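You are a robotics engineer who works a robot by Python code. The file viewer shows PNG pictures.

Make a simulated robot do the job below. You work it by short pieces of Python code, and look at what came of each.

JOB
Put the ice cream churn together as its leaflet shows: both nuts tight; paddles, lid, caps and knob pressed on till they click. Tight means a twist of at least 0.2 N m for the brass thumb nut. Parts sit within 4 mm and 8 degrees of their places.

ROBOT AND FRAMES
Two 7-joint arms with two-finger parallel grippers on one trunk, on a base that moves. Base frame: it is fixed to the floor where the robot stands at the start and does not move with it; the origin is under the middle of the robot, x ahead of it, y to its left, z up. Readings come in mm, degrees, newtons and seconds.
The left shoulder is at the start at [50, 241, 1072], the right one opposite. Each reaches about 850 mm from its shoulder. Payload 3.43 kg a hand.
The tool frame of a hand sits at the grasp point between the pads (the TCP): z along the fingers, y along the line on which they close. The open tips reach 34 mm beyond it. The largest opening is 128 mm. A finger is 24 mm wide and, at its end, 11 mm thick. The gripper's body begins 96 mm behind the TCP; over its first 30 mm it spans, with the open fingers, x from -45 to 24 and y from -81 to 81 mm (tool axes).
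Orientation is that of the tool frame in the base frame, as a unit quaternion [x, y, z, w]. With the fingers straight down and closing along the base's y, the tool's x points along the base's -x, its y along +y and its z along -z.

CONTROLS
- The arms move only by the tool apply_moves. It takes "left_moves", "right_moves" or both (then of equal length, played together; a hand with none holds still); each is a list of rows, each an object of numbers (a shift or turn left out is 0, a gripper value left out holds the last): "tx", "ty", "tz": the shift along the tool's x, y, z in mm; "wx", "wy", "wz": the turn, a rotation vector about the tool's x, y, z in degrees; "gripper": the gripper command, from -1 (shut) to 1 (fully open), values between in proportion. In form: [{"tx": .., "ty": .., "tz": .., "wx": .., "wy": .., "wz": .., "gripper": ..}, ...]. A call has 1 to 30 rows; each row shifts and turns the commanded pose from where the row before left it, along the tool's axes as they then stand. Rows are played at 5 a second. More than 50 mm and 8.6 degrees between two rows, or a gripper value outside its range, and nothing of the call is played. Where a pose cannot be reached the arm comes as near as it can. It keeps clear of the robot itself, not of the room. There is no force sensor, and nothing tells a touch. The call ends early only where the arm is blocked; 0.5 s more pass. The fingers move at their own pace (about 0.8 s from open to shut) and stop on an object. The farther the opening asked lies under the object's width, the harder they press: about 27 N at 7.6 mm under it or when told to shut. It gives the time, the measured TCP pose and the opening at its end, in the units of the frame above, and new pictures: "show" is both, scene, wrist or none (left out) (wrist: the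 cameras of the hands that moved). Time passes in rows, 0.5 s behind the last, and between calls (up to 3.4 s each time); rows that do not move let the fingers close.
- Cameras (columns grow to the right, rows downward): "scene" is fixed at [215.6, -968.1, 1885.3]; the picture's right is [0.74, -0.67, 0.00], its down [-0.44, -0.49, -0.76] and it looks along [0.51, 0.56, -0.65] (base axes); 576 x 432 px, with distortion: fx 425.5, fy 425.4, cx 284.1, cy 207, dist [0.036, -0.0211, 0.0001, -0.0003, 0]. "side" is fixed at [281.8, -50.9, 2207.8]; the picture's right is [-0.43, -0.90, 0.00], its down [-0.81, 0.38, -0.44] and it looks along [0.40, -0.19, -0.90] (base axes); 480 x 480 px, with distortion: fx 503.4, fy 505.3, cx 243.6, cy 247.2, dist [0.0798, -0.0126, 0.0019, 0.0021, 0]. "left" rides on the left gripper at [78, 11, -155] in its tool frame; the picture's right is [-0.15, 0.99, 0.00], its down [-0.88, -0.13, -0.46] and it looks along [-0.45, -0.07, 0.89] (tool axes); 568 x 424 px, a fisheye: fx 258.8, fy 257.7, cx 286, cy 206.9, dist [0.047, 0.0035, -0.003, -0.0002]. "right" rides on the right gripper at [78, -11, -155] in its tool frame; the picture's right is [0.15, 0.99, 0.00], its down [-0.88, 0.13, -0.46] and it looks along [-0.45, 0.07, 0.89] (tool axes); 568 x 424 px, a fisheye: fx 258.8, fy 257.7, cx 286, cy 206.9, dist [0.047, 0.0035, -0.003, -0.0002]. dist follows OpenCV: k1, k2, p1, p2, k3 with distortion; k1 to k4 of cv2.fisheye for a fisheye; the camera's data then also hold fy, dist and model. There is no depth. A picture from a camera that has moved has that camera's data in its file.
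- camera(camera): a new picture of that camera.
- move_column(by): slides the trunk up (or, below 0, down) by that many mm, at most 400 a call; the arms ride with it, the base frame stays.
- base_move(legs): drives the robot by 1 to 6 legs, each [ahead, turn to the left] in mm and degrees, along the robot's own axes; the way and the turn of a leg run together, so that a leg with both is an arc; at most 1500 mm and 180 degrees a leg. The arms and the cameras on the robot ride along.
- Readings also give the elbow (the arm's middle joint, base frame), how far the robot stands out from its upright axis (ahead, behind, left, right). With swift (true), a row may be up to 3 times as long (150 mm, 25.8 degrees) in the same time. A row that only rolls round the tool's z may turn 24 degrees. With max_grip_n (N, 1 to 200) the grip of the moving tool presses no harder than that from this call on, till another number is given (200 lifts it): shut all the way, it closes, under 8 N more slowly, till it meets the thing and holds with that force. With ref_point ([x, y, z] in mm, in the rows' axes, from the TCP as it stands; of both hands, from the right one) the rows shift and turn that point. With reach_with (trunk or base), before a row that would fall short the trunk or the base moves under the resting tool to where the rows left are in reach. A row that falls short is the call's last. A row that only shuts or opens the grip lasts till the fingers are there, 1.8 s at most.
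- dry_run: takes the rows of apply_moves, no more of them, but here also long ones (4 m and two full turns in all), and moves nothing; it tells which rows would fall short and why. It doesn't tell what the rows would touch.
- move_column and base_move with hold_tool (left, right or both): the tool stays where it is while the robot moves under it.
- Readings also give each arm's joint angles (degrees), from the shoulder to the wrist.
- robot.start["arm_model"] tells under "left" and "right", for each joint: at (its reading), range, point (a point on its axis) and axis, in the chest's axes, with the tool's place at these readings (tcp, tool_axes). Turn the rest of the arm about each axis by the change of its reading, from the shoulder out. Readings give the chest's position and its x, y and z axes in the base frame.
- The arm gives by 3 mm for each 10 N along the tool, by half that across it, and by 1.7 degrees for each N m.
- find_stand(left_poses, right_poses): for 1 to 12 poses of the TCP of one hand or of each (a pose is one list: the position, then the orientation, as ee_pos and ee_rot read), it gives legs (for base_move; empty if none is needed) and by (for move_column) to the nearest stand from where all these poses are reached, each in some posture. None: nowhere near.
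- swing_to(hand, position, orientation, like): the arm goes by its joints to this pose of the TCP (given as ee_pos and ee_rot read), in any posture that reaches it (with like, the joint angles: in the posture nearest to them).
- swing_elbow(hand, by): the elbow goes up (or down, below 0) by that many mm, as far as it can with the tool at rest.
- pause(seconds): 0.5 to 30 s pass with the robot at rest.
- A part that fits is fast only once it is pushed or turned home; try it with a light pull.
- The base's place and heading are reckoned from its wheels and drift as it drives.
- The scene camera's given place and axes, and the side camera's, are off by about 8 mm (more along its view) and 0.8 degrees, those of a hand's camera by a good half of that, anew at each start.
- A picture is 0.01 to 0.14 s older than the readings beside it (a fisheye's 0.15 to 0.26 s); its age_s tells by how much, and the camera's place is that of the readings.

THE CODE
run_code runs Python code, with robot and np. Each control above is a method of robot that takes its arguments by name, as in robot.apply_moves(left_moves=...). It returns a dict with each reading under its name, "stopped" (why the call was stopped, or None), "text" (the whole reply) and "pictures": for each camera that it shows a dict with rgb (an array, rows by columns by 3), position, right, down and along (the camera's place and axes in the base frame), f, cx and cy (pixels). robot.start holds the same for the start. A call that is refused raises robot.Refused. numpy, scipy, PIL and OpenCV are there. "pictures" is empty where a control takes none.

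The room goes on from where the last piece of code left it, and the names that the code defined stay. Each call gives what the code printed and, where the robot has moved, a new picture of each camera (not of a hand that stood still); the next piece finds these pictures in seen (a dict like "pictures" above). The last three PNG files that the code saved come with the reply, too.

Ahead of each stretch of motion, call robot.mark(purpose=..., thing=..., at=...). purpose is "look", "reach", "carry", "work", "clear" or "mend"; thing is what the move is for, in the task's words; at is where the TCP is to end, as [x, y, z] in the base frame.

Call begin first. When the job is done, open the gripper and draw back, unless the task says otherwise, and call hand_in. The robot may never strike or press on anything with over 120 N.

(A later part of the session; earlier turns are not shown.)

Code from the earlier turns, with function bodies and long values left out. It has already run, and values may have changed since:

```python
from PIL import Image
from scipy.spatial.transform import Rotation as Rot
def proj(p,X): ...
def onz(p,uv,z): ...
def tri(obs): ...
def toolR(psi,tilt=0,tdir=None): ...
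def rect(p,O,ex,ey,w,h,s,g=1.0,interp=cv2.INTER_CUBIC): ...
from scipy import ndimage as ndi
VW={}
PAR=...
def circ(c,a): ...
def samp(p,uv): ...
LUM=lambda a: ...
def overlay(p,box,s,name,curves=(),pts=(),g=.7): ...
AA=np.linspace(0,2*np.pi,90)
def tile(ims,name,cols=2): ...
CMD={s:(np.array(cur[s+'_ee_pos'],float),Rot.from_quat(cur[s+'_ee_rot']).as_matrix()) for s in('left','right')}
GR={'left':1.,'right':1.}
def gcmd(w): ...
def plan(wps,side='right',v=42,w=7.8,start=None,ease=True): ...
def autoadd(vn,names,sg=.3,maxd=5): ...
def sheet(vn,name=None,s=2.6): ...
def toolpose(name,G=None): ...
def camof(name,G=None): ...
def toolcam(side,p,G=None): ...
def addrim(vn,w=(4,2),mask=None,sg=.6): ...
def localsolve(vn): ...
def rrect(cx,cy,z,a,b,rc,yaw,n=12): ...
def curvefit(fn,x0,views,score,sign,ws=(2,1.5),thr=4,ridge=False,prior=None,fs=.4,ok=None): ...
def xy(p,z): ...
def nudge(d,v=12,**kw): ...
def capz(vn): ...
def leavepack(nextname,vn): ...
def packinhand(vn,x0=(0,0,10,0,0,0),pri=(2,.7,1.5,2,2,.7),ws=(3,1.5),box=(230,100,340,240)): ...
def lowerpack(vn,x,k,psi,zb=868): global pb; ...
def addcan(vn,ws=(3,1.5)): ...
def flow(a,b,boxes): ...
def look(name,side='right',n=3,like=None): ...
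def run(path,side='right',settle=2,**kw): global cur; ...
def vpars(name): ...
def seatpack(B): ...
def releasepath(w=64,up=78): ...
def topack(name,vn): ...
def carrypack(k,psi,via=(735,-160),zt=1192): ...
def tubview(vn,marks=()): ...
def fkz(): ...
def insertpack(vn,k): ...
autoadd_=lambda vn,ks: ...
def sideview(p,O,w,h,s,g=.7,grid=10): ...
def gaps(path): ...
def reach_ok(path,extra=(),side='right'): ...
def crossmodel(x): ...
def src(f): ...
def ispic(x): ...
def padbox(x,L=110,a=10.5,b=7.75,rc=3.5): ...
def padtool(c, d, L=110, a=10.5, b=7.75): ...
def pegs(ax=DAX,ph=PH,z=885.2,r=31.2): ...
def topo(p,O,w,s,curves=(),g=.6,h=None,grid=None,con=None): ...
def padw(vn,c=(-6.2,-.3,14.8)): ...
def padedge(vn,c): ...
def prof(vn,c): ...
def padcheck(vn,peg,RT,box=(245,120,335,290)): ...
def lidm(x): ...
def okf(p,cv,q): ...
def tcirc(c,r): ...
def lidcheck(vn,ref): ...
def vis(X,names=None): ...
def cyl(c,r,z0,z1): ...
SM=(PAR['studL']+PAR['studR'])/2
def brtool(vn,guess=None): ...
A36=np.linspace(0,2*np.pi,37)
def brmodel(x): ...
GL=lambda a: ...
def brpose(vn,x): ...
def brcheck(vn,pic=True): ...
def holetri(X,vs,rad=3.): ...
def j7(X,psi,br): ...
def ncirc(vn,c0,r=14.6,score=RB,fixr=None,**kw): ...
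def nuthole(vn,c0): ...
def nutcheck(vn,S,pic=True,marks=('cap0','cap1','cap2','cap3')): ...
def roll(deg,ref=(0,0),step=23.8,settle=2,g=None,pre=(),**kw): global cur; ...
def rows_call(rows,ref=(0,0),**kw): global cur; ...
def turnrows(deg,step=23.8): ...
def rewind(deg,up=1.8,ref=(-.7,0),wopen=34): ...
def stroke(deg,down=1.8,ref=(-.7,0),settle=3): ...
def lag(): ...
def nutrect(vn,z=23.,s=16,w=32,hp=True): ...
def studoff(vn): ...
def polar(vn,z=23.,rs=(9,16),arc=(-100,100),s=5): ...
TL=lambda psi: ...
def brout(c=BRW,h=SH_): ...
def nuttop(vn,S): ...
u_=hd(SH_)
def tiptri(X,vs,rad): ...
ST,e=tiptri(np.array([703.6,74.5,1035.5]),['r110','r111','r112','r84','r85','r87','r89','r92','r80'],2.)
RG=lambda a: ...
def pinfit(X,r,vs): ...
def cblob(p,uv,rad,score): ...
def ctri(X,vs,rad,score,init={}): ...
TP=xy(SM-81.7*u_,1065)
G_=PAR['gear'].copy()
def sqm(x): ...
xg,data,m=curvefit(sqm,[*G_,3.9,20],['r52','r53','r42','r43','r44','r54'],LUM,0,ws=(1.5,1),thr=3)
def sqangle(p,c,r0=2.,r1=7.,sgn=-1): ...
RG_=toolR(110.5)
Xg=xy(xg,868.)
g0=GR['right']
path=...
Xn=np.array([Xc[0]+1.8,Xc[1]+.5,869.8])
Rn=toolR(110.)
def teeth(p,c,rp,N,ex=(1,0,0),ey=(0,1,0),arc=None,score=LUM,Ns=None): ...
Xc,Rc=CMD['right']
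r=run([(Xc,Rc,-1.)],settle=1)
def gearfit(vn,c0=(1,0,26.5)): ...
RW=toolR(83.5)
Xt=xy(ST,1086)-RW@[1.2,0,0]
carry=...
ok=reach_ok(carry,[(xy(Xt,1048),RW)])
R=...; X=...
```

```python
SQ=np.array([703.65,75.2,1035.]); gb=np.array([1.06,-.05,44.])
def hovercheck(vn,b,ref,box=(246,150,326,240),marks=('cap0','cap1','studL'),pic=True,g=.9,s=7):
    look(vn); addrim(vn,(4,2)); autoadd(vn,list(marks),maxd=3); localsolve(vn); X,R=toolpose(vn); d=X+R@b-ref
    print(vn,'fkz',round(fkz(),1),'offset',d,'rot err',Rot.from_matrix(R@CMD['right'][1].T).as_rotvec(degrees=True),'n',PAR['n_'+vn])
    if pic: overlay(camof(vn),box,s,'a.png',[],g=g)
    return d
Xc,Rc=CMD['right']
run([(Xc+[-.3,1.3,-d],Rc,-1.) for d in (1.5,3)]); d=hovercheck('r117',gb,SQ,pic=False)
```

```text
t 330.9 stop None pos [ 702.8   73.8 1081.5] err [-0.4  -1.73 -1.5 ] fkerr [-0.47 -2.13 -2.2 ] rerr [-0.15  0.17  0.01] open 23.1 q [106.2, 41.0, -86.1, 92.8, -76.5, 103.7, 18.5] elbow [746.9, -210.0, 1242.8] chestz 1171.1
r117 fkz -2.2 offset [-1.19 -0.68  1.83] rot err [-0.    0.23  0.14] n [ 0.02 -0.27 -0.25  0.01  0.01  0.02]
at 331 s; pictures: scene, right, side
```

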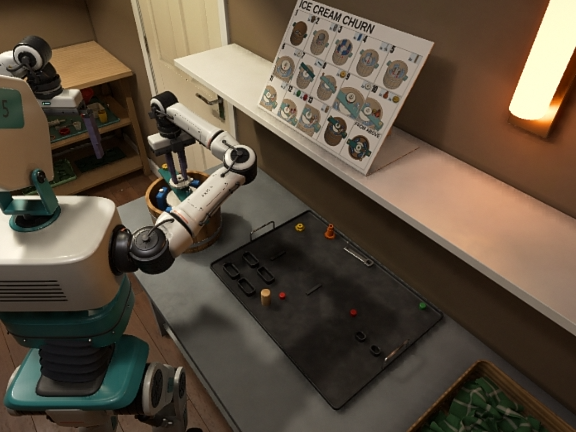

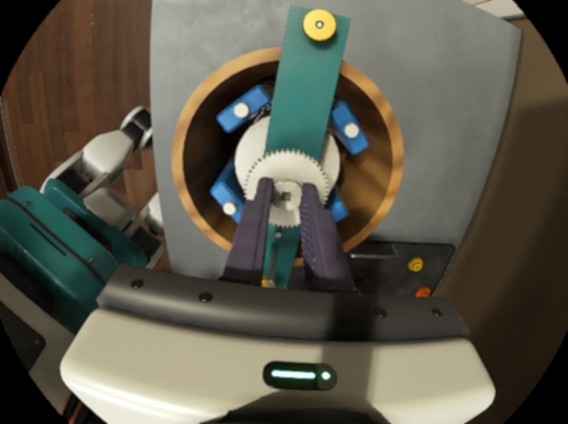

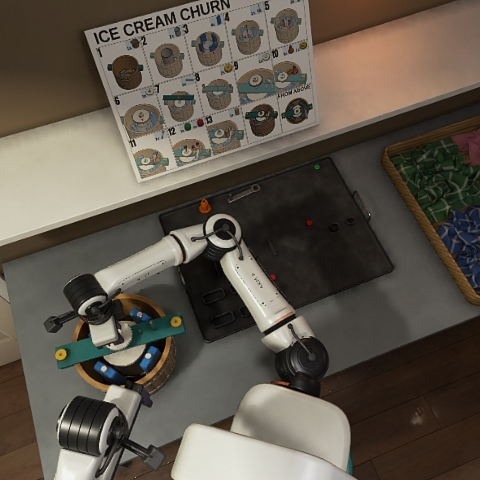

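```python
Xc,Rc=CMD['right']
run([(Xc+[.55,.35,-d],Rc,-1.) for d in (.5,3,7)]); d=hovercheck('r118',gb,SQ); print(gearfit('r118'))
```

```text
t 332.0 stop None pos [ 703.1   74.3 1075.3] err [-0.65 -1.58 -0.7 ] fkerr [-0.73 -1.4  -1.69] rerr [0.01 0.16 0.01] open 23.1 q [106.8, 41.1, -88.1, 93.1, -76.2, 102.1, 18.4] elbow [743.4, -214.3, 1244.1] chestz 1170.7
r118 fkz -1.7 offset [-1.16  0.39 -5.96] rot err [0.   0.25 0.11] n [-0.15 -0.11 -1.76 -0.01  0.04  0.  ]
(array([ 1.01, -0.09, 26.5 ,  3.68,  1.32]), np.float64(-9.6), (np.float64(0.53), np.float64(12.7)))
at 332 s; pictures: scene, right, side, a.png
```

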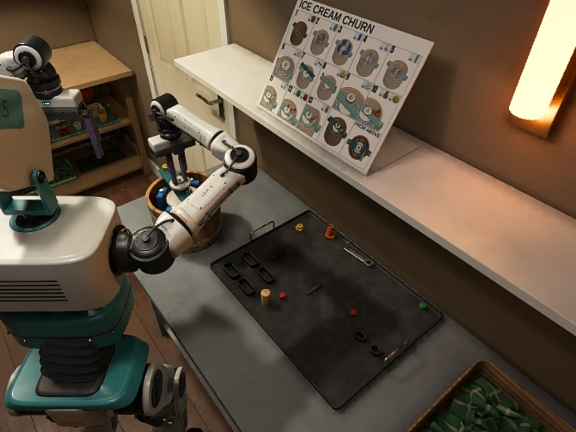

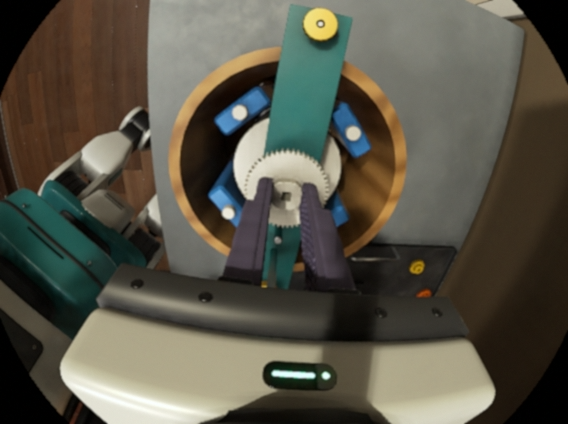

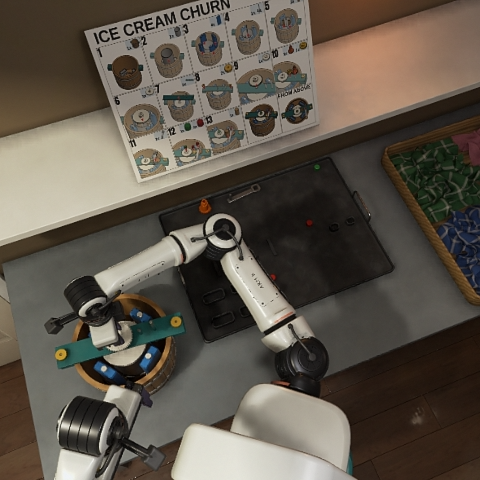

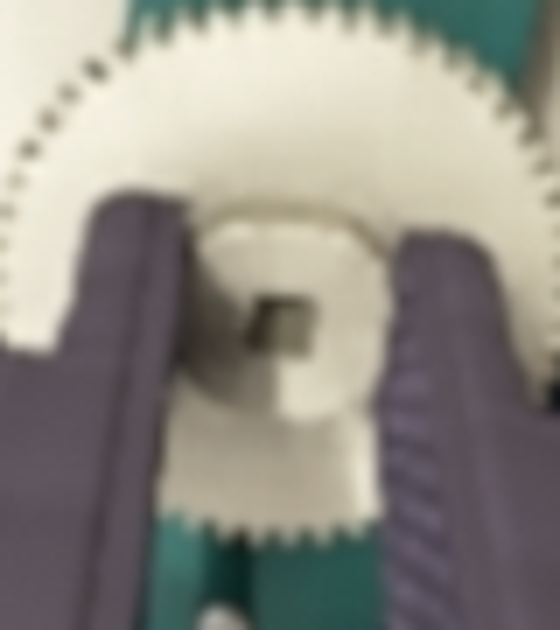

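```python
Xc,Rc=CMD['right']
run([(Xc+[.7,-.1,-d],Rc,-1.) for d in (2,5,8,10.5)]); d=hovercheck('r119',gb,SQ); print(gearfit('r119'))
```

```text
t 333.3 stop None pos [ 703.7   73.3 1062.7] err [-0.75 -2.48 -2.8 ] fkerr [-0.96 -2.53 -2.05] rerr [0.01 0.16 0.01] open 23.1 q [105.7, 41.7, -88.4, 94.2, -77.1, 101.1, 18.7] elbow [748.9, -217.3, 1238.0] chestz 1170.8
r119 fkz -2.0 offset [ -1.09  -0.4  -15.64] rot err [0.03 0.17 0.11] n [-0.72  0.27 -0.06  0.01  0.05  0.01]
(array([ 1.06, -0.16, 26.5 ,  3.73,  0.33]), np.float64(-8.8), (np.float64(0.58), np.float64(12.7)))
at 333 s; pictures: scene, right, side, a.png
```

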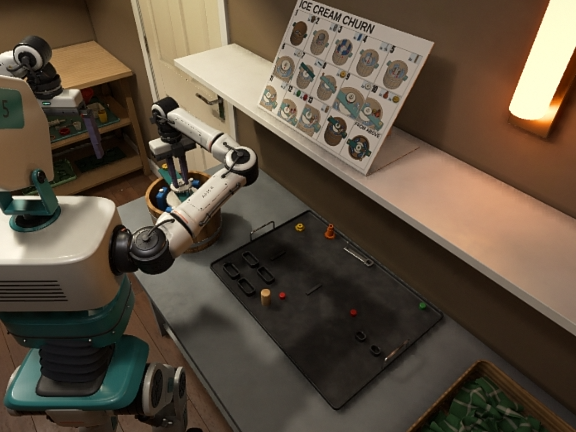

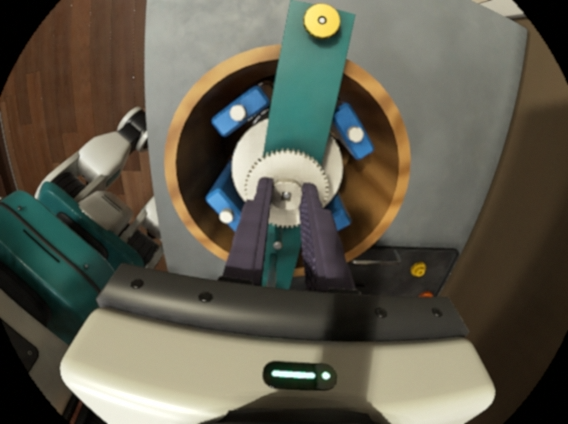

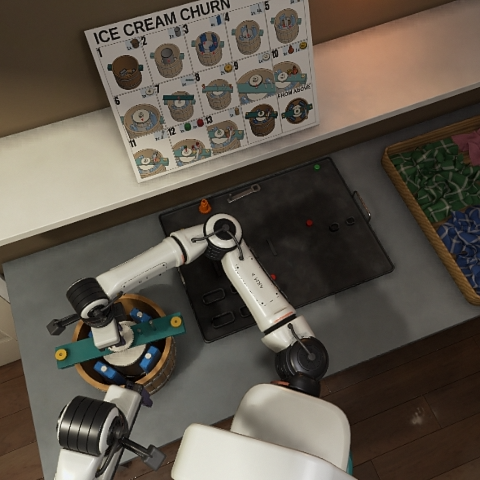

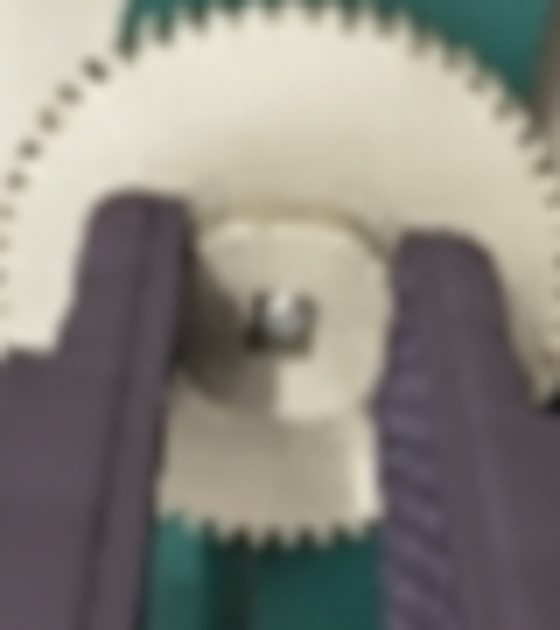

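```python
Xc,Rc=CMD['right']
run([(Xc+[.2,0,-d],Rc,-1.) for d in (4,9,12.5,14.5)]); d=hovercheck('r120',gb,SQ); print(gearfit('r120'))
```

```text
t 334.6 stop None pos [ 702.6   74.5 1050.4] err [-2.05 -1.28 -0.6 ] fkerr [-0.87 -1.49 -0.65] rerr [0.   0.   0.01] open 23.1 q [104.4, 42.0, -88.9, 95.0, -78.2, 99.7, 18.8] elbow [744.2, -216.6, 1229.7] chestz 1170.8
r120 fkz -0.6 offset [ -0.89   0.4  -29.03] rot err [0.05 0.14 0.17] n [-0.47  0.15 -0.39 -0.01  0.03  0.03]
(array([ 1.7 ,  0.71, 26.5 ,  3.53,  2.99]), np.float64(12.8), (np.float64(6.47), np.float64(5.0)))
at 335 s; pictures: scene, right, side, a.png
```

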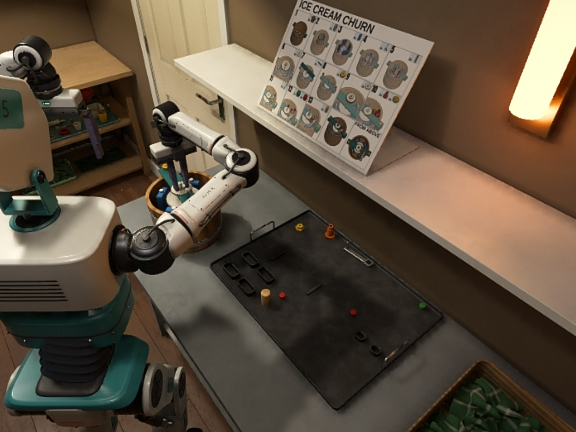

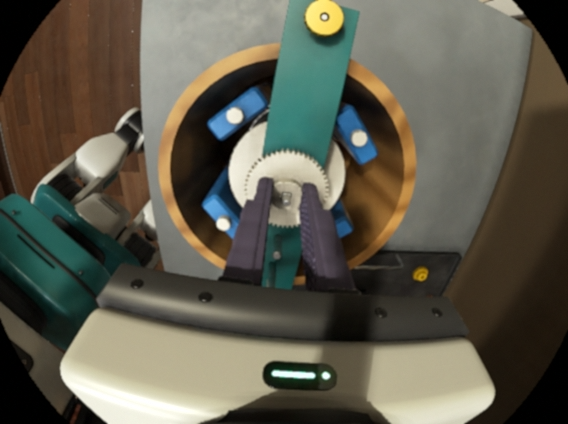

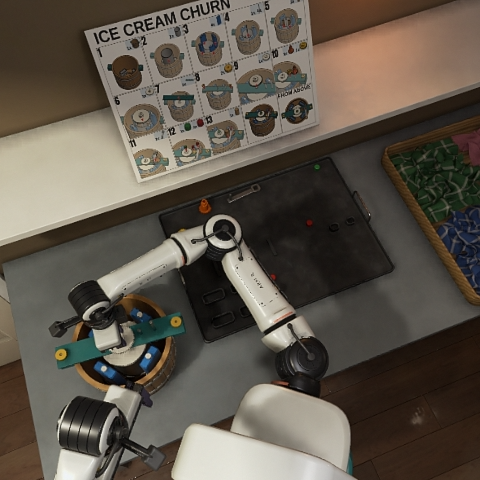

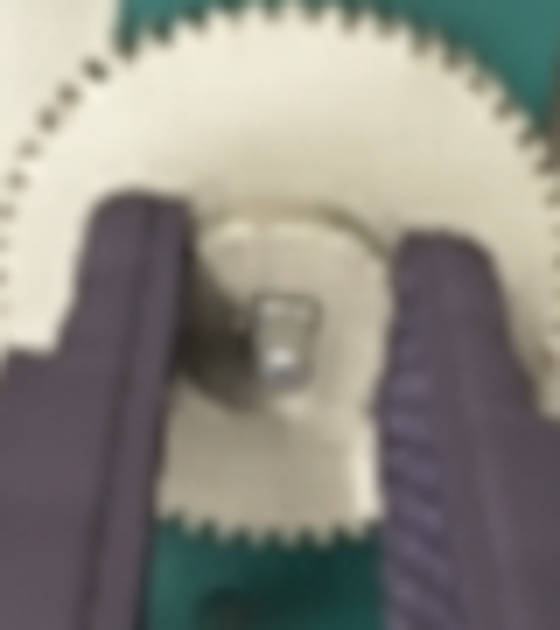

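```python
Y_=PAR['yellow'].copy()
L_=[t for t in vis(Y_) if t[1] not in('r3','r4','r5','r6','r7','r8','r10','r11','r14','r15','r17','r18','r21','r22','r23','r24')]; print([(vn,round(d)) for d,vn,u in L_[:12]])
YH,e=holetri(Y_+[0,0,10],['r81','r82','r35','r36','r104','r76','r27'],3.5); print(YH,e)
ims=[]
for vn in ['r82','r81','r36','r35','r27','r104']:
    p=camof(vn); u=proj(p,YH-[0,0,8]); k=26*p['f']/np.linalg.norm(YH-p['position']); ims.append(overlay(p,(u[0]-k,u[1]-k,u[0]+k,u[1]+k),230/k,None,cyl(YH,16,824.2,832)+cyl(YH,9,832,YH[2]),g=.8))
tile(ims,'a.png',3)
O_=np.array([1052,-286,872.]); L_=[t for t in vis(O_) if t[1] not in('r3','r4','r5','r6','r7','r8','r10','r11','r14','r15','r17','r18','r21','r22','r23','r24')]; print([(vn,round(d)) for d,vn,u in L_[:12]])
ims=[]
for vn in ['r73','r72','r36','r81','r82','r102']:
    p=camof(vn); u=proj(p,O_-[0,0,20]); k=42*p['f']/np.linalg.norm(O_-p['position']); ims.append(overlay(p,(u[0]-k,u[1]-k,u[0]+k,u[1]+k),230/k,None,cyl(O_,21,824.2,832)+cyl(O_,4,872,872),g=.8))
tile(ims,'b.png',3)
```

```text
[('r82', 266), ('r83', 266), ('r81', 285), ('r36', 316), ('r106', 481), ('r108', 481), ('r107', 482), ('r105', 491), ('r104', 497), ('r40', 510), ('r77', 514), ('r39', 517)]
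[ 999.72 -185.21  840.44] [array([0.42, 0.17]), array([-0.16,  0.94]), array([0.79, 0.05]), array([-0.15, -0.03]), array([-0.06, -0.23]), array([0.26, 0.2 ]), array([0.21, 0.04])]
[('r73', 181), ('r74', 182), ('r72', 197), ('r75', 203), ('r82', 279), ('r83', 279), ('r101', 285), ('r102', 288), ('r103', 288), ('r81', 293), ('r106', 503), ('r107', 504)]
at 335 s; pictures: a.png, b.png
```

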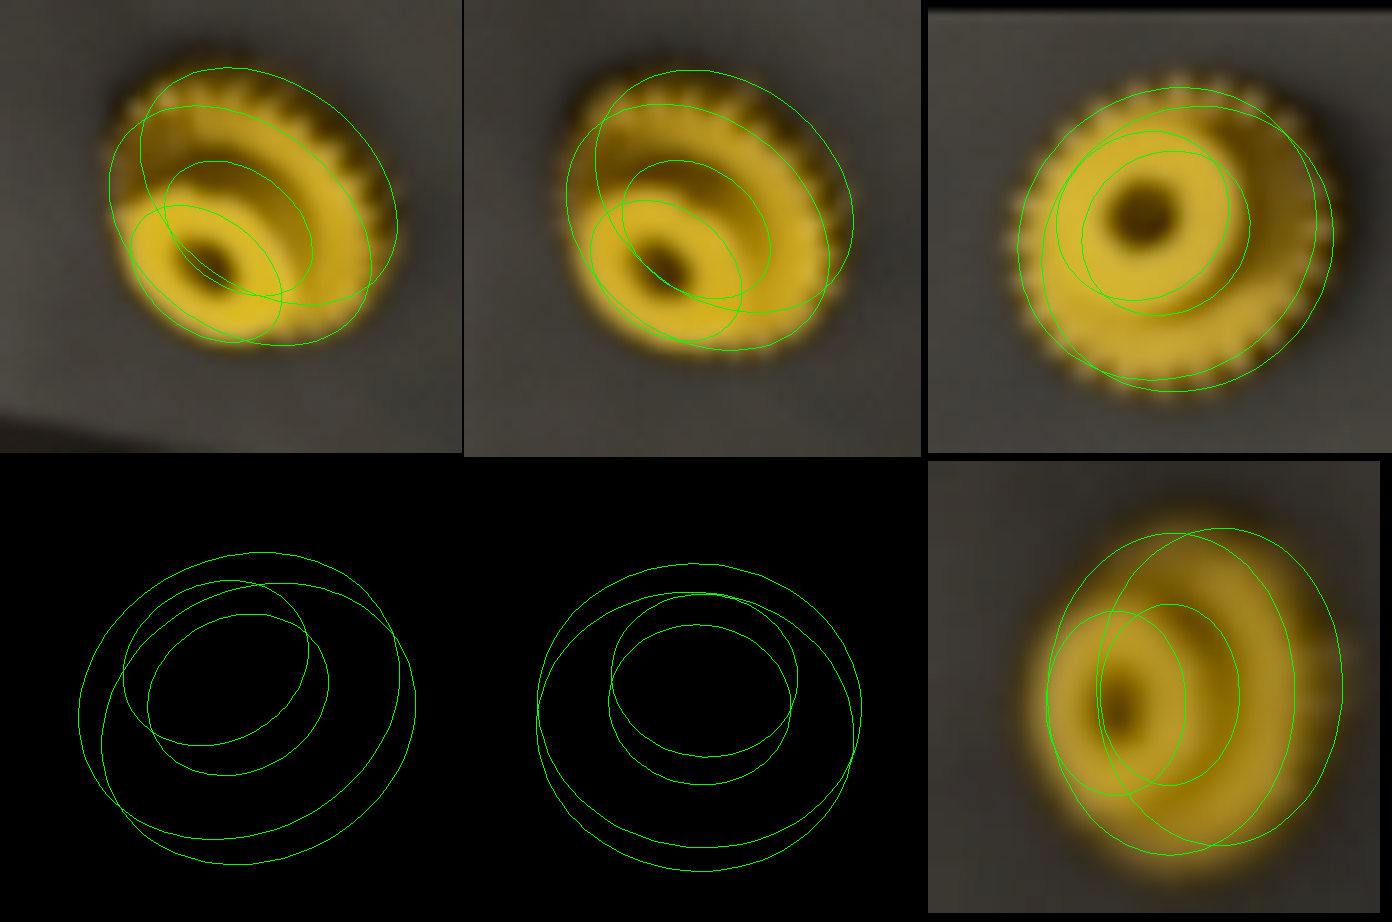

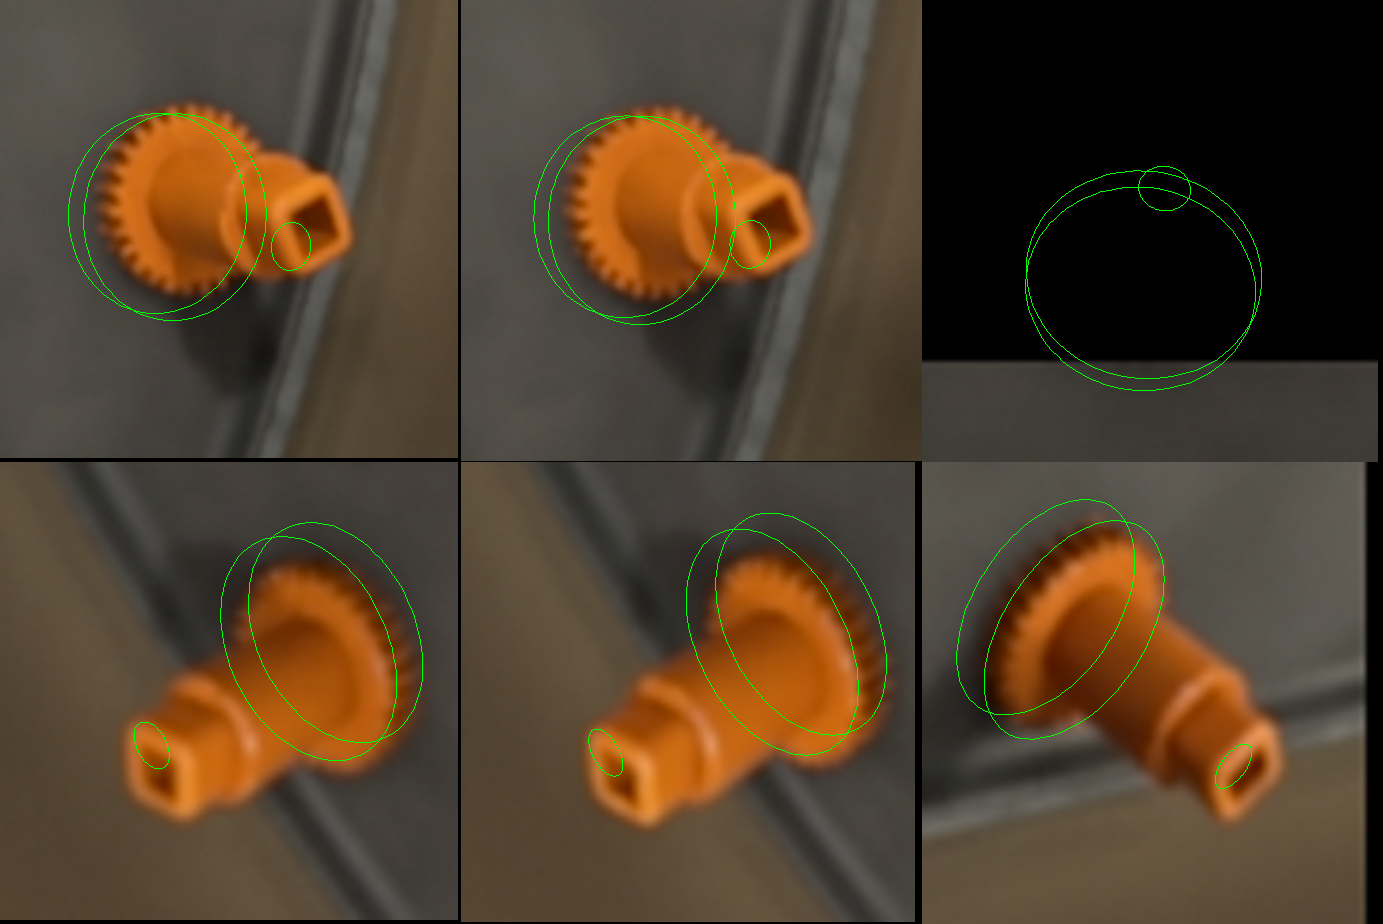

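```python
Xc,Rc=CMD['right']; RY=toolR(86); YH=np.array([999.7,-185.2,840.6]); Xg=xy(YH,867.8); Xo=Xc+[0,0,1.]
g0=GR['right']; GR['right']=gcmd(34)
path=plan([(xy(Xo,1070),Rc,34),(xy(Xo,1082)+[22,-8,0],Rc,34),((778,-20,1066),toolR(84),34),((812,-110,985),toolR(85),34),((880,-165,935),RY,34),(xy(Xg,900)+[-20,1,0],RY,34),(xy(Xg,886),RY,34)],start=(Xo,Rc))
GR['right']=g0
gaps(path)
if reach_ok(path,[(Xg,RY)]):
    robot.mark(purpose='clear',thing='white gear',at=[float(v) for v in xy(Xc,1070)])
    run([(Xo,Rc,gcmd(34))],settle=1); look('r121'); addrim('r121',(4,2)); autoadd('r121',['cap0','cap1','studL'],maxd=3); localsolve('r121')
    robot.mark(purpose='reach',thing='yellow gear',at=[float(v) for v in Xg])
    run(path); p=look('r122'); X,R=toolpose('r122'); print(X-Xg,Rot.from_matrix(R@RY.T).as_rotvec(degrees=True))
    u=proj(p,YH); overlay(p,(u[0]-35,u[1]-35,u[0]+35,u[1]+35),10,'a.png',cyl(YH,16.8,832,832)+cyl(YH,10,YH[2],YH[2])+cyl(YH,3.8,YH[2],YH[2]))
```

```text
rows 14 shelf/wall gaps: hand 23 wrist 25
every row is in reach
t 335.4 stop None pos [ 704.3   74.7 1050.1] err [-0.35 -1.08 -1.9 ] fkerr [-0.55 -0.84 -1.46] rerr [0.   0.   0.01] open 34.2 q [104.4, 41.9, -88.9, 94.8, -78.2, 99.7, 18.7] elbow [748.8, -215.2, 1229.8] chestz 1170.7
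t 338.8 stop None pos [ 998.3 -186.3  882.1] err [-1.4 -1.1 -3.9] fkerr [-0.87  0.17 -3.37] rerr [ 0.09  0.24 -0.21] open 34.2 q [88.0, 66.4, -98.5, 54.4, -84.3, 81.3, -50.0] elbow [746.6, -345.6, 1161.3] chestz 1171.4
[-1.09 -0.2  14.54] [ 0.05  0.35 -0.16]
at 339 s; pictures: scene, right, side, a.png
```

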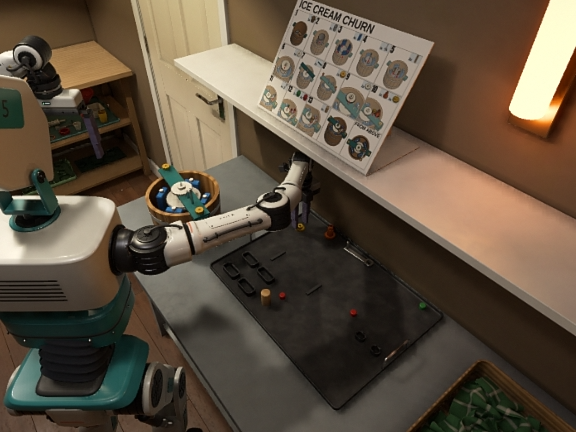

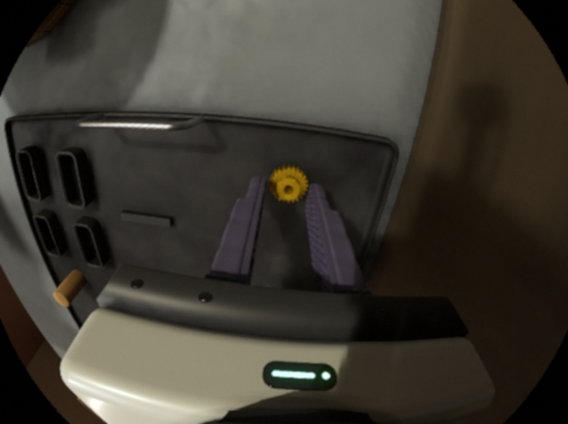

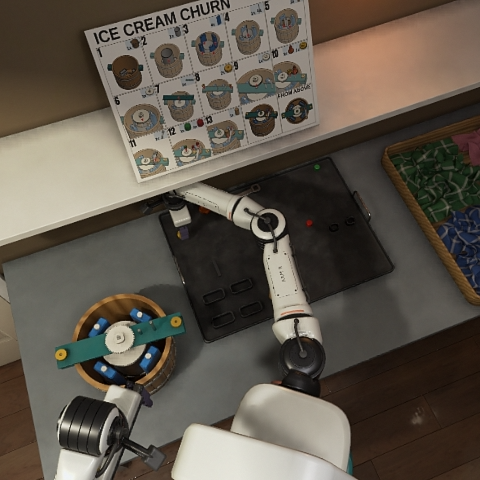

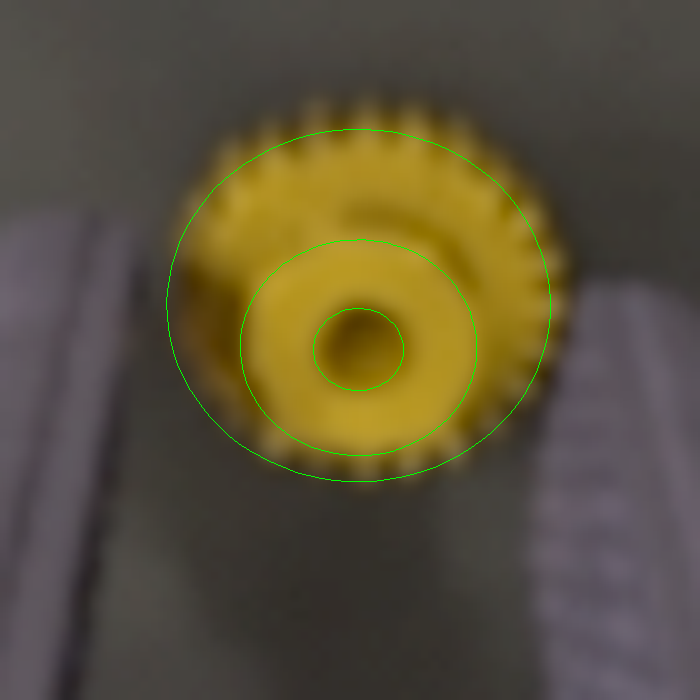

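```python
Xc,Rc=CMD['right']; Xn=np.array([Xc[0]+1.1,Xc[1]+.3,871.0])
run(plan([(Xn,Rc,32)],v=8,ease=False)); look('r123'); X,R=toolpose('r123'); yt=R.T@(YH-X); print(X,yt)
def holefit(vn,c0,r,score=lambda a:a[...,0]):
    q=toolcam('right',VW[vn]['p']); x,data,m=curvefit(lambda x:[circ(x,A36)],[*c0,r],[q],score,0,ws=(2.5,1.5,1),thr=1.5,prior=[9,9,.01,9]); return x,q
x,q=holefit('r123',yt,3.8); print(x)
print(teeth(q,[x[0],x[1],x[2]+8.5],15.7,23,Ns=range(19,28),arc=[(-60,60)],score=lambda a:a[...,0]))
print(teeth(camof('r36'),xy(YH,832),15.7,23,Ns=range(19,28),score=lambda a:a[...,0]))
overlay(q,(254,160,324,230),10,'a.png',[circ(x,AA),circ([*x[:3],10],AA),circ([x[0],x[1],x[2]+8.5,15.7],AA)])
```

```text
t 339.8 stop None pos [ 999.2 -186.   868.5] err [-1.6 -1.1 -2.5] fkerr [-1.36 -0.51 -3.25] rerr [ 0.1   0.4  -0.13] open 32.3 q [86.0, 65.6, -98.6, 53.1, -83.7, 79.6, -50.6] elbow [749.7, -338.9, 1155.2] chestz 1171.4
[ 999.09 -185.48  868.34] [ 0.3   0.8  27.73]
[-0.22  0.08 27.73  3.84]
{19: np.float64(1.0), 20: np.float64(0.7), 21: np.float64(1.3), 22: np.float64(3.1), 23: np.float64(5.0), 24: np.float64(5.9), 25: np.float64(5.1), 26: np.float64(3.0), 27: np.float64(1.3)}
{19: np.float64(0.2), 20: np.float64(0.5), 21: np.float64(0.6), 22: np.float64(1.1), 23: np.float64(2.8), 24: np.float64(6.2), 25: np.float64(1.5), 26: np.float64(0.3), 27: np.float64(0.2)}
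at 340 s; pictures: scene, right, side, a.png
```

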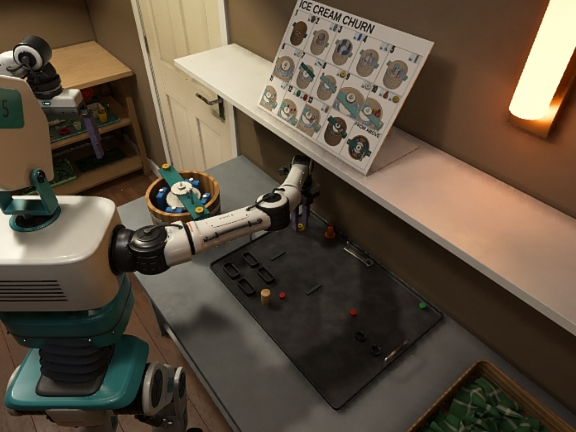

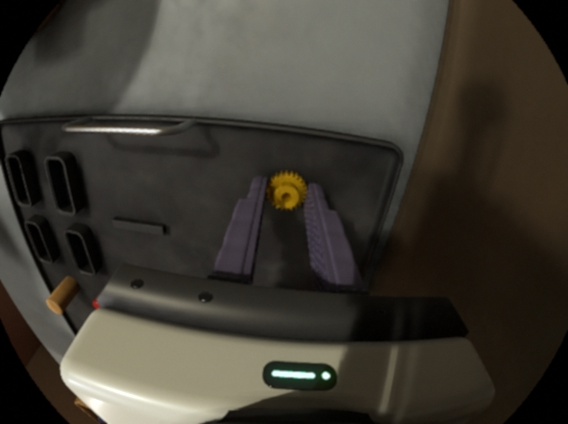

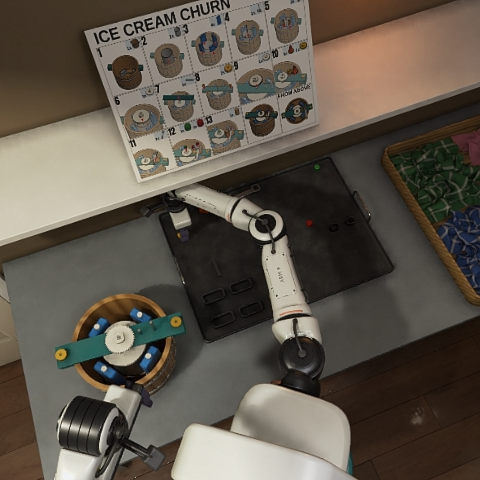

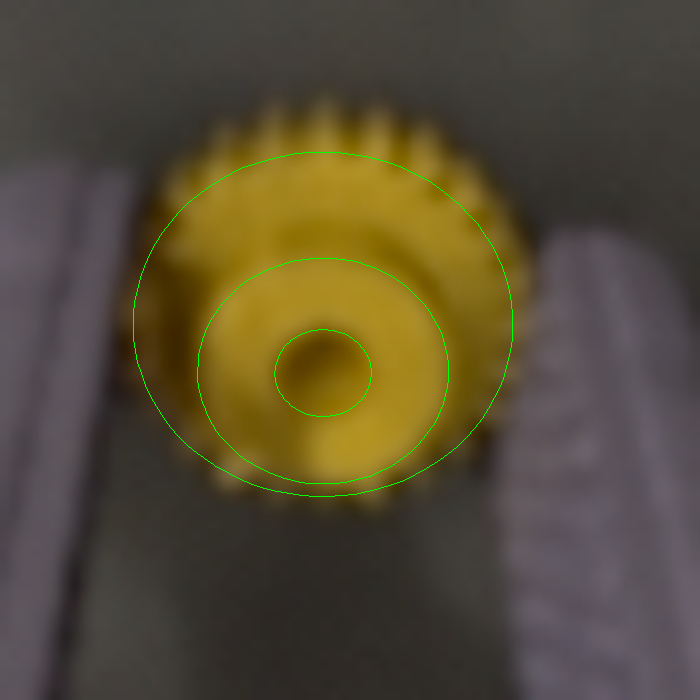

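```python
Xc,Rc=CMD['right']
r=run([(Xc,Rc,-1.)],settle=1); look('r124',n=6); x,q=holefit('r124',[-.2,0,27.7],3.8); print(x); yb=np.array([x[0],x[1],44.2])
RED=lambda a:a[...,0]
for rp in (15.,15.6,16.2): print('yellow tool phase',teeth(q,[x[0],x[1],36.6],rp,24,arc=[(-50,50)],score=RED),teeth(q,[x[0],x[1],36.6],rp,24,arc=[(150,210)],score=RED))
# white gear in the world
def gearcentre(vn,c,rp,N,arcs,score=LUM):
    p=camof(vn); best=None
    return [teeth(p,c,rp,N,arc=[a],score=score) for a in arcs]
for vn in ('r120','r121'):
    p=camof(vn); xs,data,m=curvefit(lambda x:[circ([x[0],x[1],1014,x[2]],np.radians(np.linspace(a,b,60))) for a,b in ((40,125),(240,285))],[703,75.4,33.2],[vn],lambda a:a[...,0],0,ws=(3,3),prior=[9,9,9]); print(vn,xs)
    print(gearcentre(vn,[703.,75.4,1014],33.2,51,[(40,125),(240,285)],RED))
Image.fromarray(topo(camof('r121'),[703,60,1014],120,8,[circ([703.,75.4,1014,33.15],AA)],g=.9,h=90)).save('a.png')
```

```text
t 340.6 stop None pos [ 999.2 -186.1  868.6] err [-1.6 -1.2 -2.4] fkerr [-1.36 -0.51 -3.25] rerr [ 0.1   0.4  -0.13] open 18.3 q [86.0, 65.6, -98.6, 53.1, -83.7, 79.6, -50.6] elbow [749.7, -338.9, 1155.2] chestz 1171.4
[-0.72 -0.59 27.7   4.08]
yellow tool phase (np.float64(8.42), np.float64(2.9)) (np.float64(5.55), np.float64(6.7))
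yellow tool phase (np.float64(8.18), np.float64(5.1)) (np.float64(5.39), np.float64(8.3))
yellow tool phase (np.float64(7.98), np.float64(6.7)) (np.float64(5.25), np.float64(8.5))
r120 [703.58  76.19  34.13]
[(np.float64(5.86), np.float64(10.9)), (np.float64(4.96), np.float64(10.1))]
r121 [704.19  75.78  34.21]
[(np.float64(5.07), np.float64(12.4)), (np.float64(5.39), np.float64(8.5))]
at 341 s; pictures: scene, right, side, a.png
```

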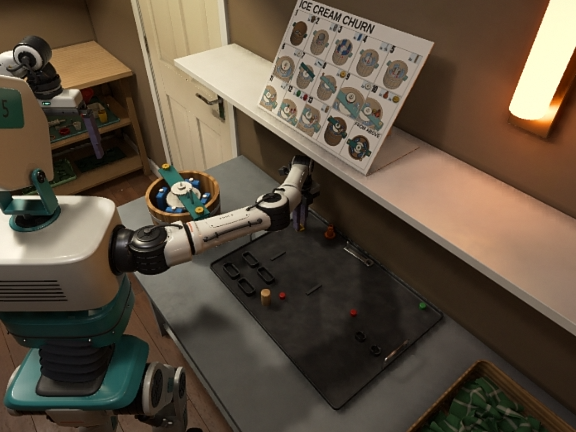

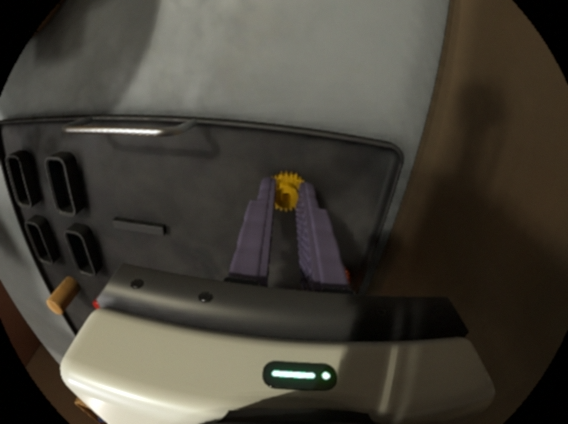

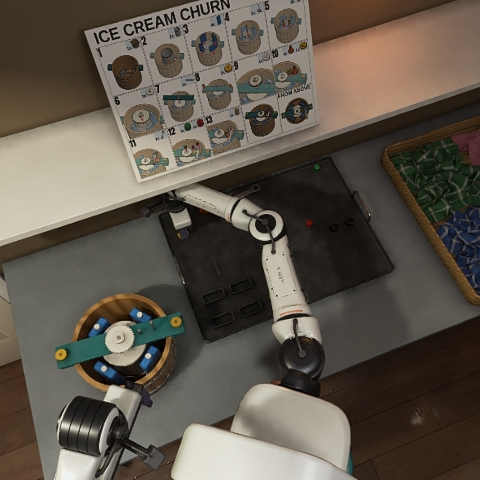

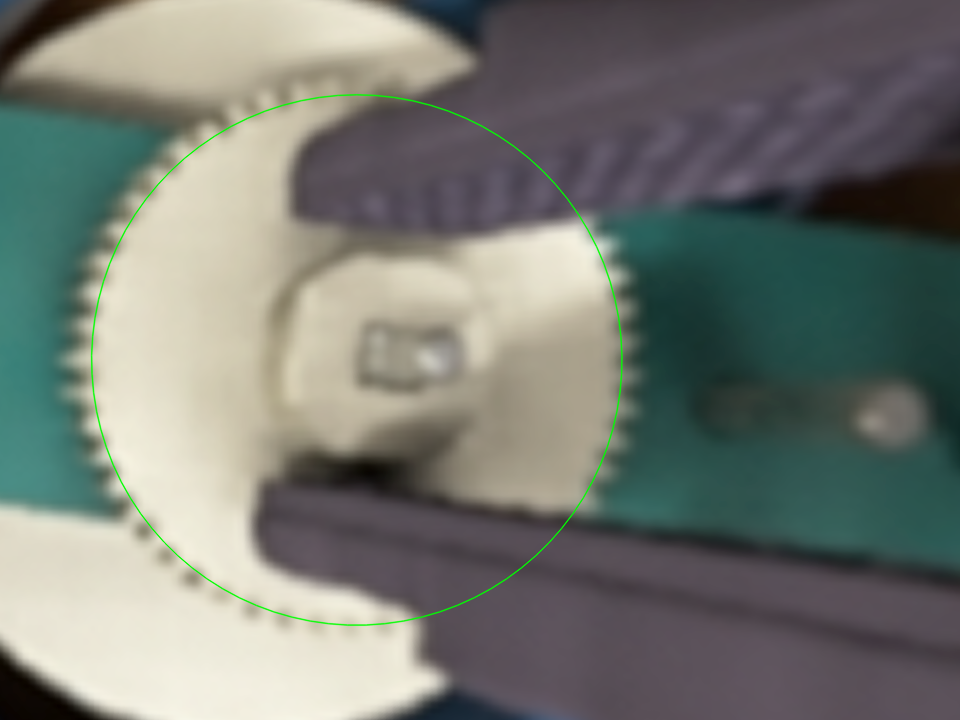

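```python
yb=np.array([-.4,-.2,44.2]); SP=np.r_[(SM-48.75*u_)[:2]+[.2,.3],1035.]; print(SP)
RY2=toolR(87.6); Xt=SP+[0,0,7]-RY2@yb+[.4,1.5,0]
carry=plan([(Xc+[-1,0,20],Rc),((955,-178,915),RY),((870,-160,950),RY),((806,-105,1000),toolR(86.5)),((772,-25,1078),toolR(87)),(Xt+[26,0,10],RY2),(Xt,RY2)])
gaps(carry); ok=reach_ok(carry,[(xy(Xt,1048),RY2)])
print(min(np.linalg.norm(x[:2]-TP[:2]) for x,R_,g in carry),[(round(np.linalg.norm(x[:2]-SM[:2])),round(x[2]-44)) for x,R_,g in carry])
if ok:
    robot.mark(purpose='carry',thing='yellow gear',at=[float(v) for v in xy(Xt,1051)])
    run(carry); d=hovercheck('r125',yb,SP,box=(246,110,326,230)); print(holefit('r125',[-.2,0,27.7],3.8)[0])
```

```text
[ 696.76   25.8  1035.  ]
rows 13 shelf/wall gaps: hand 24 wrist 26
every row is in reach
35.239950711455016 [(392, 851), (362, 868), (332, 883), (302, 897), (272, 915), (238, 935), (205, 957), (176, 985), (148, 1014), (115, 1036), (76, 1048), (47, 1050), (46, 1042)]
t 343.8 stop None pos [ 696.    26.3 1083.5] err [-1.38 -1.39 -2.7 ] fkerr [-0.38 -1.83 -2.94] rerr [-0.08  0.08 -0.35] open 18.3 q [108.4, 49.1, -86.5, 102.7, -73.9, 104.2, 17.0] elbow [747.8, -258.4, 1239.7] chestz 1171.1
r125 fkz -2.9 offset [-0.52 -0.11  4.86] rot err [-0.08  0.08 -0.24] n [-0.33  0.34  0.34 -0.01 -0.02  0.04]
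[-0.65  0.02 27.7   4.07]
at 344 s; pictures: scene, right, side, a.png
```

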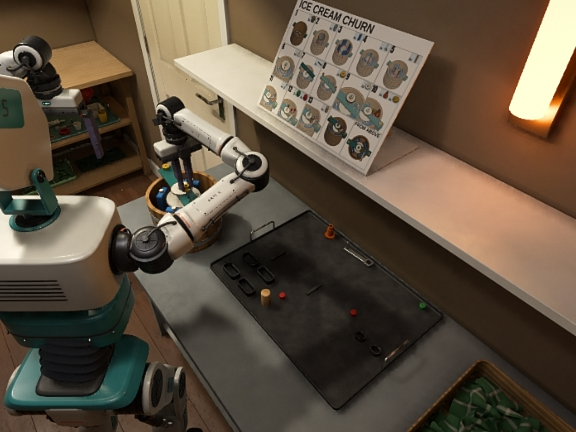

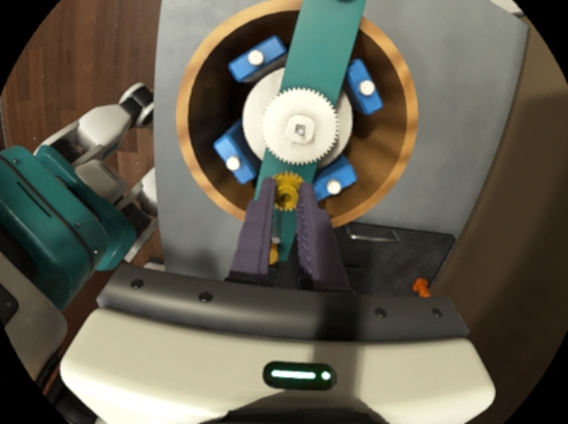

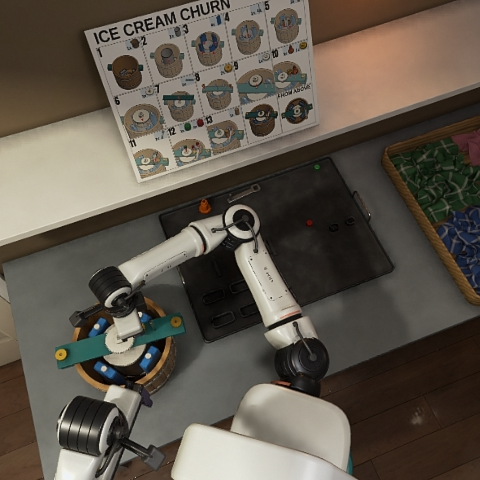

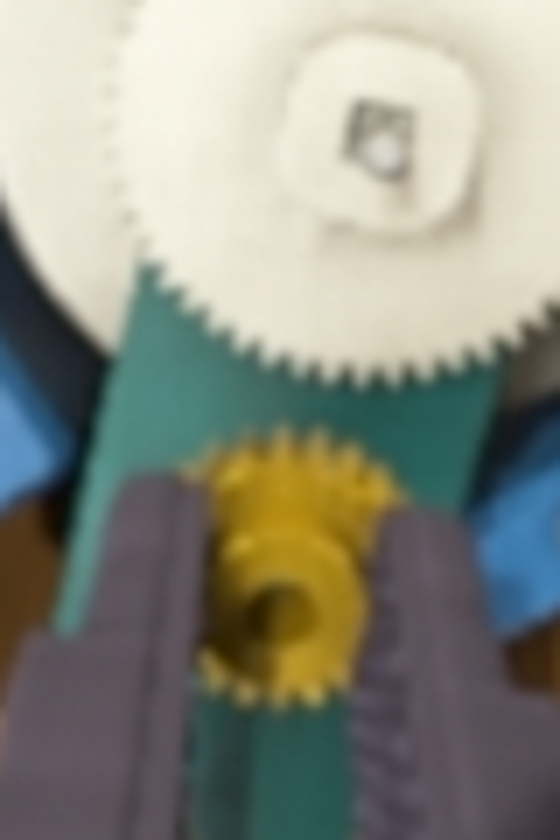

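```python
def pinpos(X,vs,rad=3.2):
    ob=[]
    for vn in vs:
        p=camof(vn); u=proj(p,X); d=np.linalg.norm(X-p['position']); b=cblob(p,u,rad*p['f']/d,lambda a:a[...,0]); ob.append((p,b)); print(vn,np.round(onz(p,b,X[2])-X,2))
    Y=tri(ob); return Y[0] if isinstance(Y,tuple) else Y
SPm=pinpos(SP,['r110','r111','r112','r109','r96','r117','r118','r119','r120','r121']); print(SPm)
p=camof('r125'); xs,data,m=curvefit(lambda x:[circ([x[0],x[1],1014,x[2]],np.radians(np.linspace(a,b,60))) for a,b in ((40,125),(220,305))],[703,75.4,34],['r125'],RED,0,ws=(3,3),prior=[9,9,9]); print(xs)
print('white',[teeth(p,[xs[0],xs[1],1014],33.6,51,arc=[a],score=RED) for a in ((40,125),(220,305))])
q=toolcam('right',VW['r125']['p']); print('yellow',[teeth(q,[-.6,-.1,36.6],16,24,arc=[a],score=RED) for a in ((-45,45),(150,210))])
```

```text
r110 [-0.64 -0.6   0.  ]
r111 [-0.78 -0.46  0.  ]
r112 [-0.49 -0.64  0.  ]
r109 [-0.84 -0.26  0.  ]
r96 [0.49 1.08 0.  ]
r117 [-0.35 -0.98  0.  ]
r118 [-0.6  -0.59  0.  ]
r119 [-0.64  0.07  0.  ]
r120 [-0.46 -0.02  0.  ]
r121 [-0.36 -0.36  0.  ]
[ 696.25   25.28 1034.62]
[703.51  75.44  34.79]
white [(np.float64(5.88), np.float64(19.1)), (np.float64(5.06), np.float64(15.1))]
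yellow [(np.float64(6.21), np.float64(5.3)), (np.float64(7.1), np.float64(11.9))]
at 344 s; pictures: none, as the robot has not moved
```

```python
SP=np.array([696.2,25.3,1034.7]); yb=np.array([-.6,-.1,44.2]); Xc,Rc=CMD['right']; Rn=toolR(87.)
run([(Xc+[0,0,-d],Rn,-1.) for d in (3,6,9)]); d=hovercheck('r126',yb,SP,pic=False)
if fkz()<-1.2:
    Xc,Rc=CMD['right']; dz=d[2]+SP[2]-1016.5
    run([(Xc+[-d[0]*.5,-d[1]*.5,-dz*f],Rn,-1.) for f in (.5,1)]); d=hovercheck('r127',yb,SP,box=(256,140,326,220),s=10)
```

```text
t 344.9 stop None pos [ 696.5   25.6 1076.4] err [-0.88 -2.09 -0.8 ] fkerr [-0.21 -1.36 -0.71] rerr [-0.32  0.01 -0.24] open 18.3 q [107.7, 49.2, -86.8, 103.1, -74.5, 103.6, 17.5] elbow [747.9, -259.6, 1238.8] chestz 1171.2
r126 fkz -0.7 offset [ 0.22 -0.23 -1.57] rot err [-0.3   0.03 -0.18] n [-0.3  -0.16  0.47  0.   -0.    0.  ]
at 345 s; pictures: scene, right, side
```

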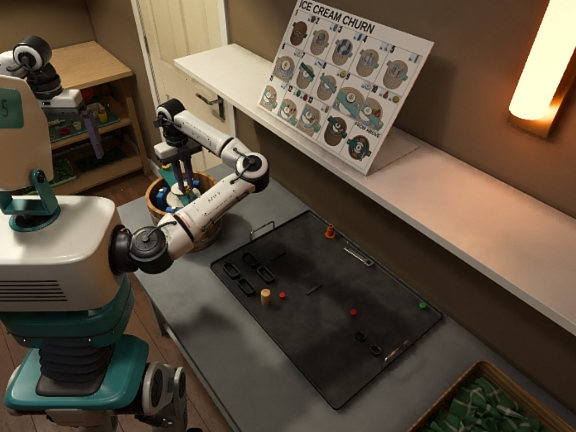

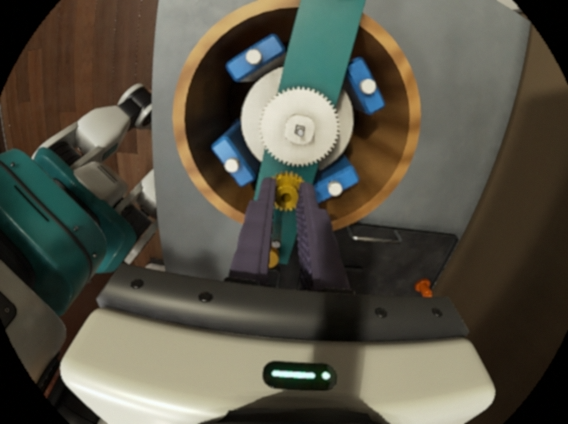

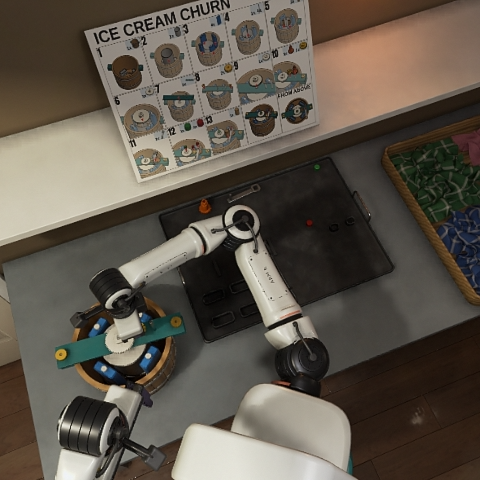

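```python
nudge([0,0,-3]); d=hovercheck('r127',yb,SP,box=(256,140,326,220),s=8); print(holefit('r127',[-.2,0,27.7],3.8)[0])
```

```text
t 345.6 stop None pos [ 696.5   25.9 1071.4] err [-0.88 -1.79 -2.8 ] fkerr [-0.51 -1.85 -3.24] rerr [-0.4   0.09 -0.08] open 18.3 q [107.2, 49.4, -87.1, 103.6, -74.9, 103.1, 17.6] elbow [750.2, -261.2, 1239.2] chestz 1171.1
r127 fkz -3.2 offset [ 0.18 -0.44 -7.05] rot err [-0.36  0.06 -0.12] n [-0.2  -0.09  0.38 -0.02 -0.02  0.01]
[-0.66 -0.03 27.7   4.03]
at 346 s; pictures: scene, right, side, a.png
```

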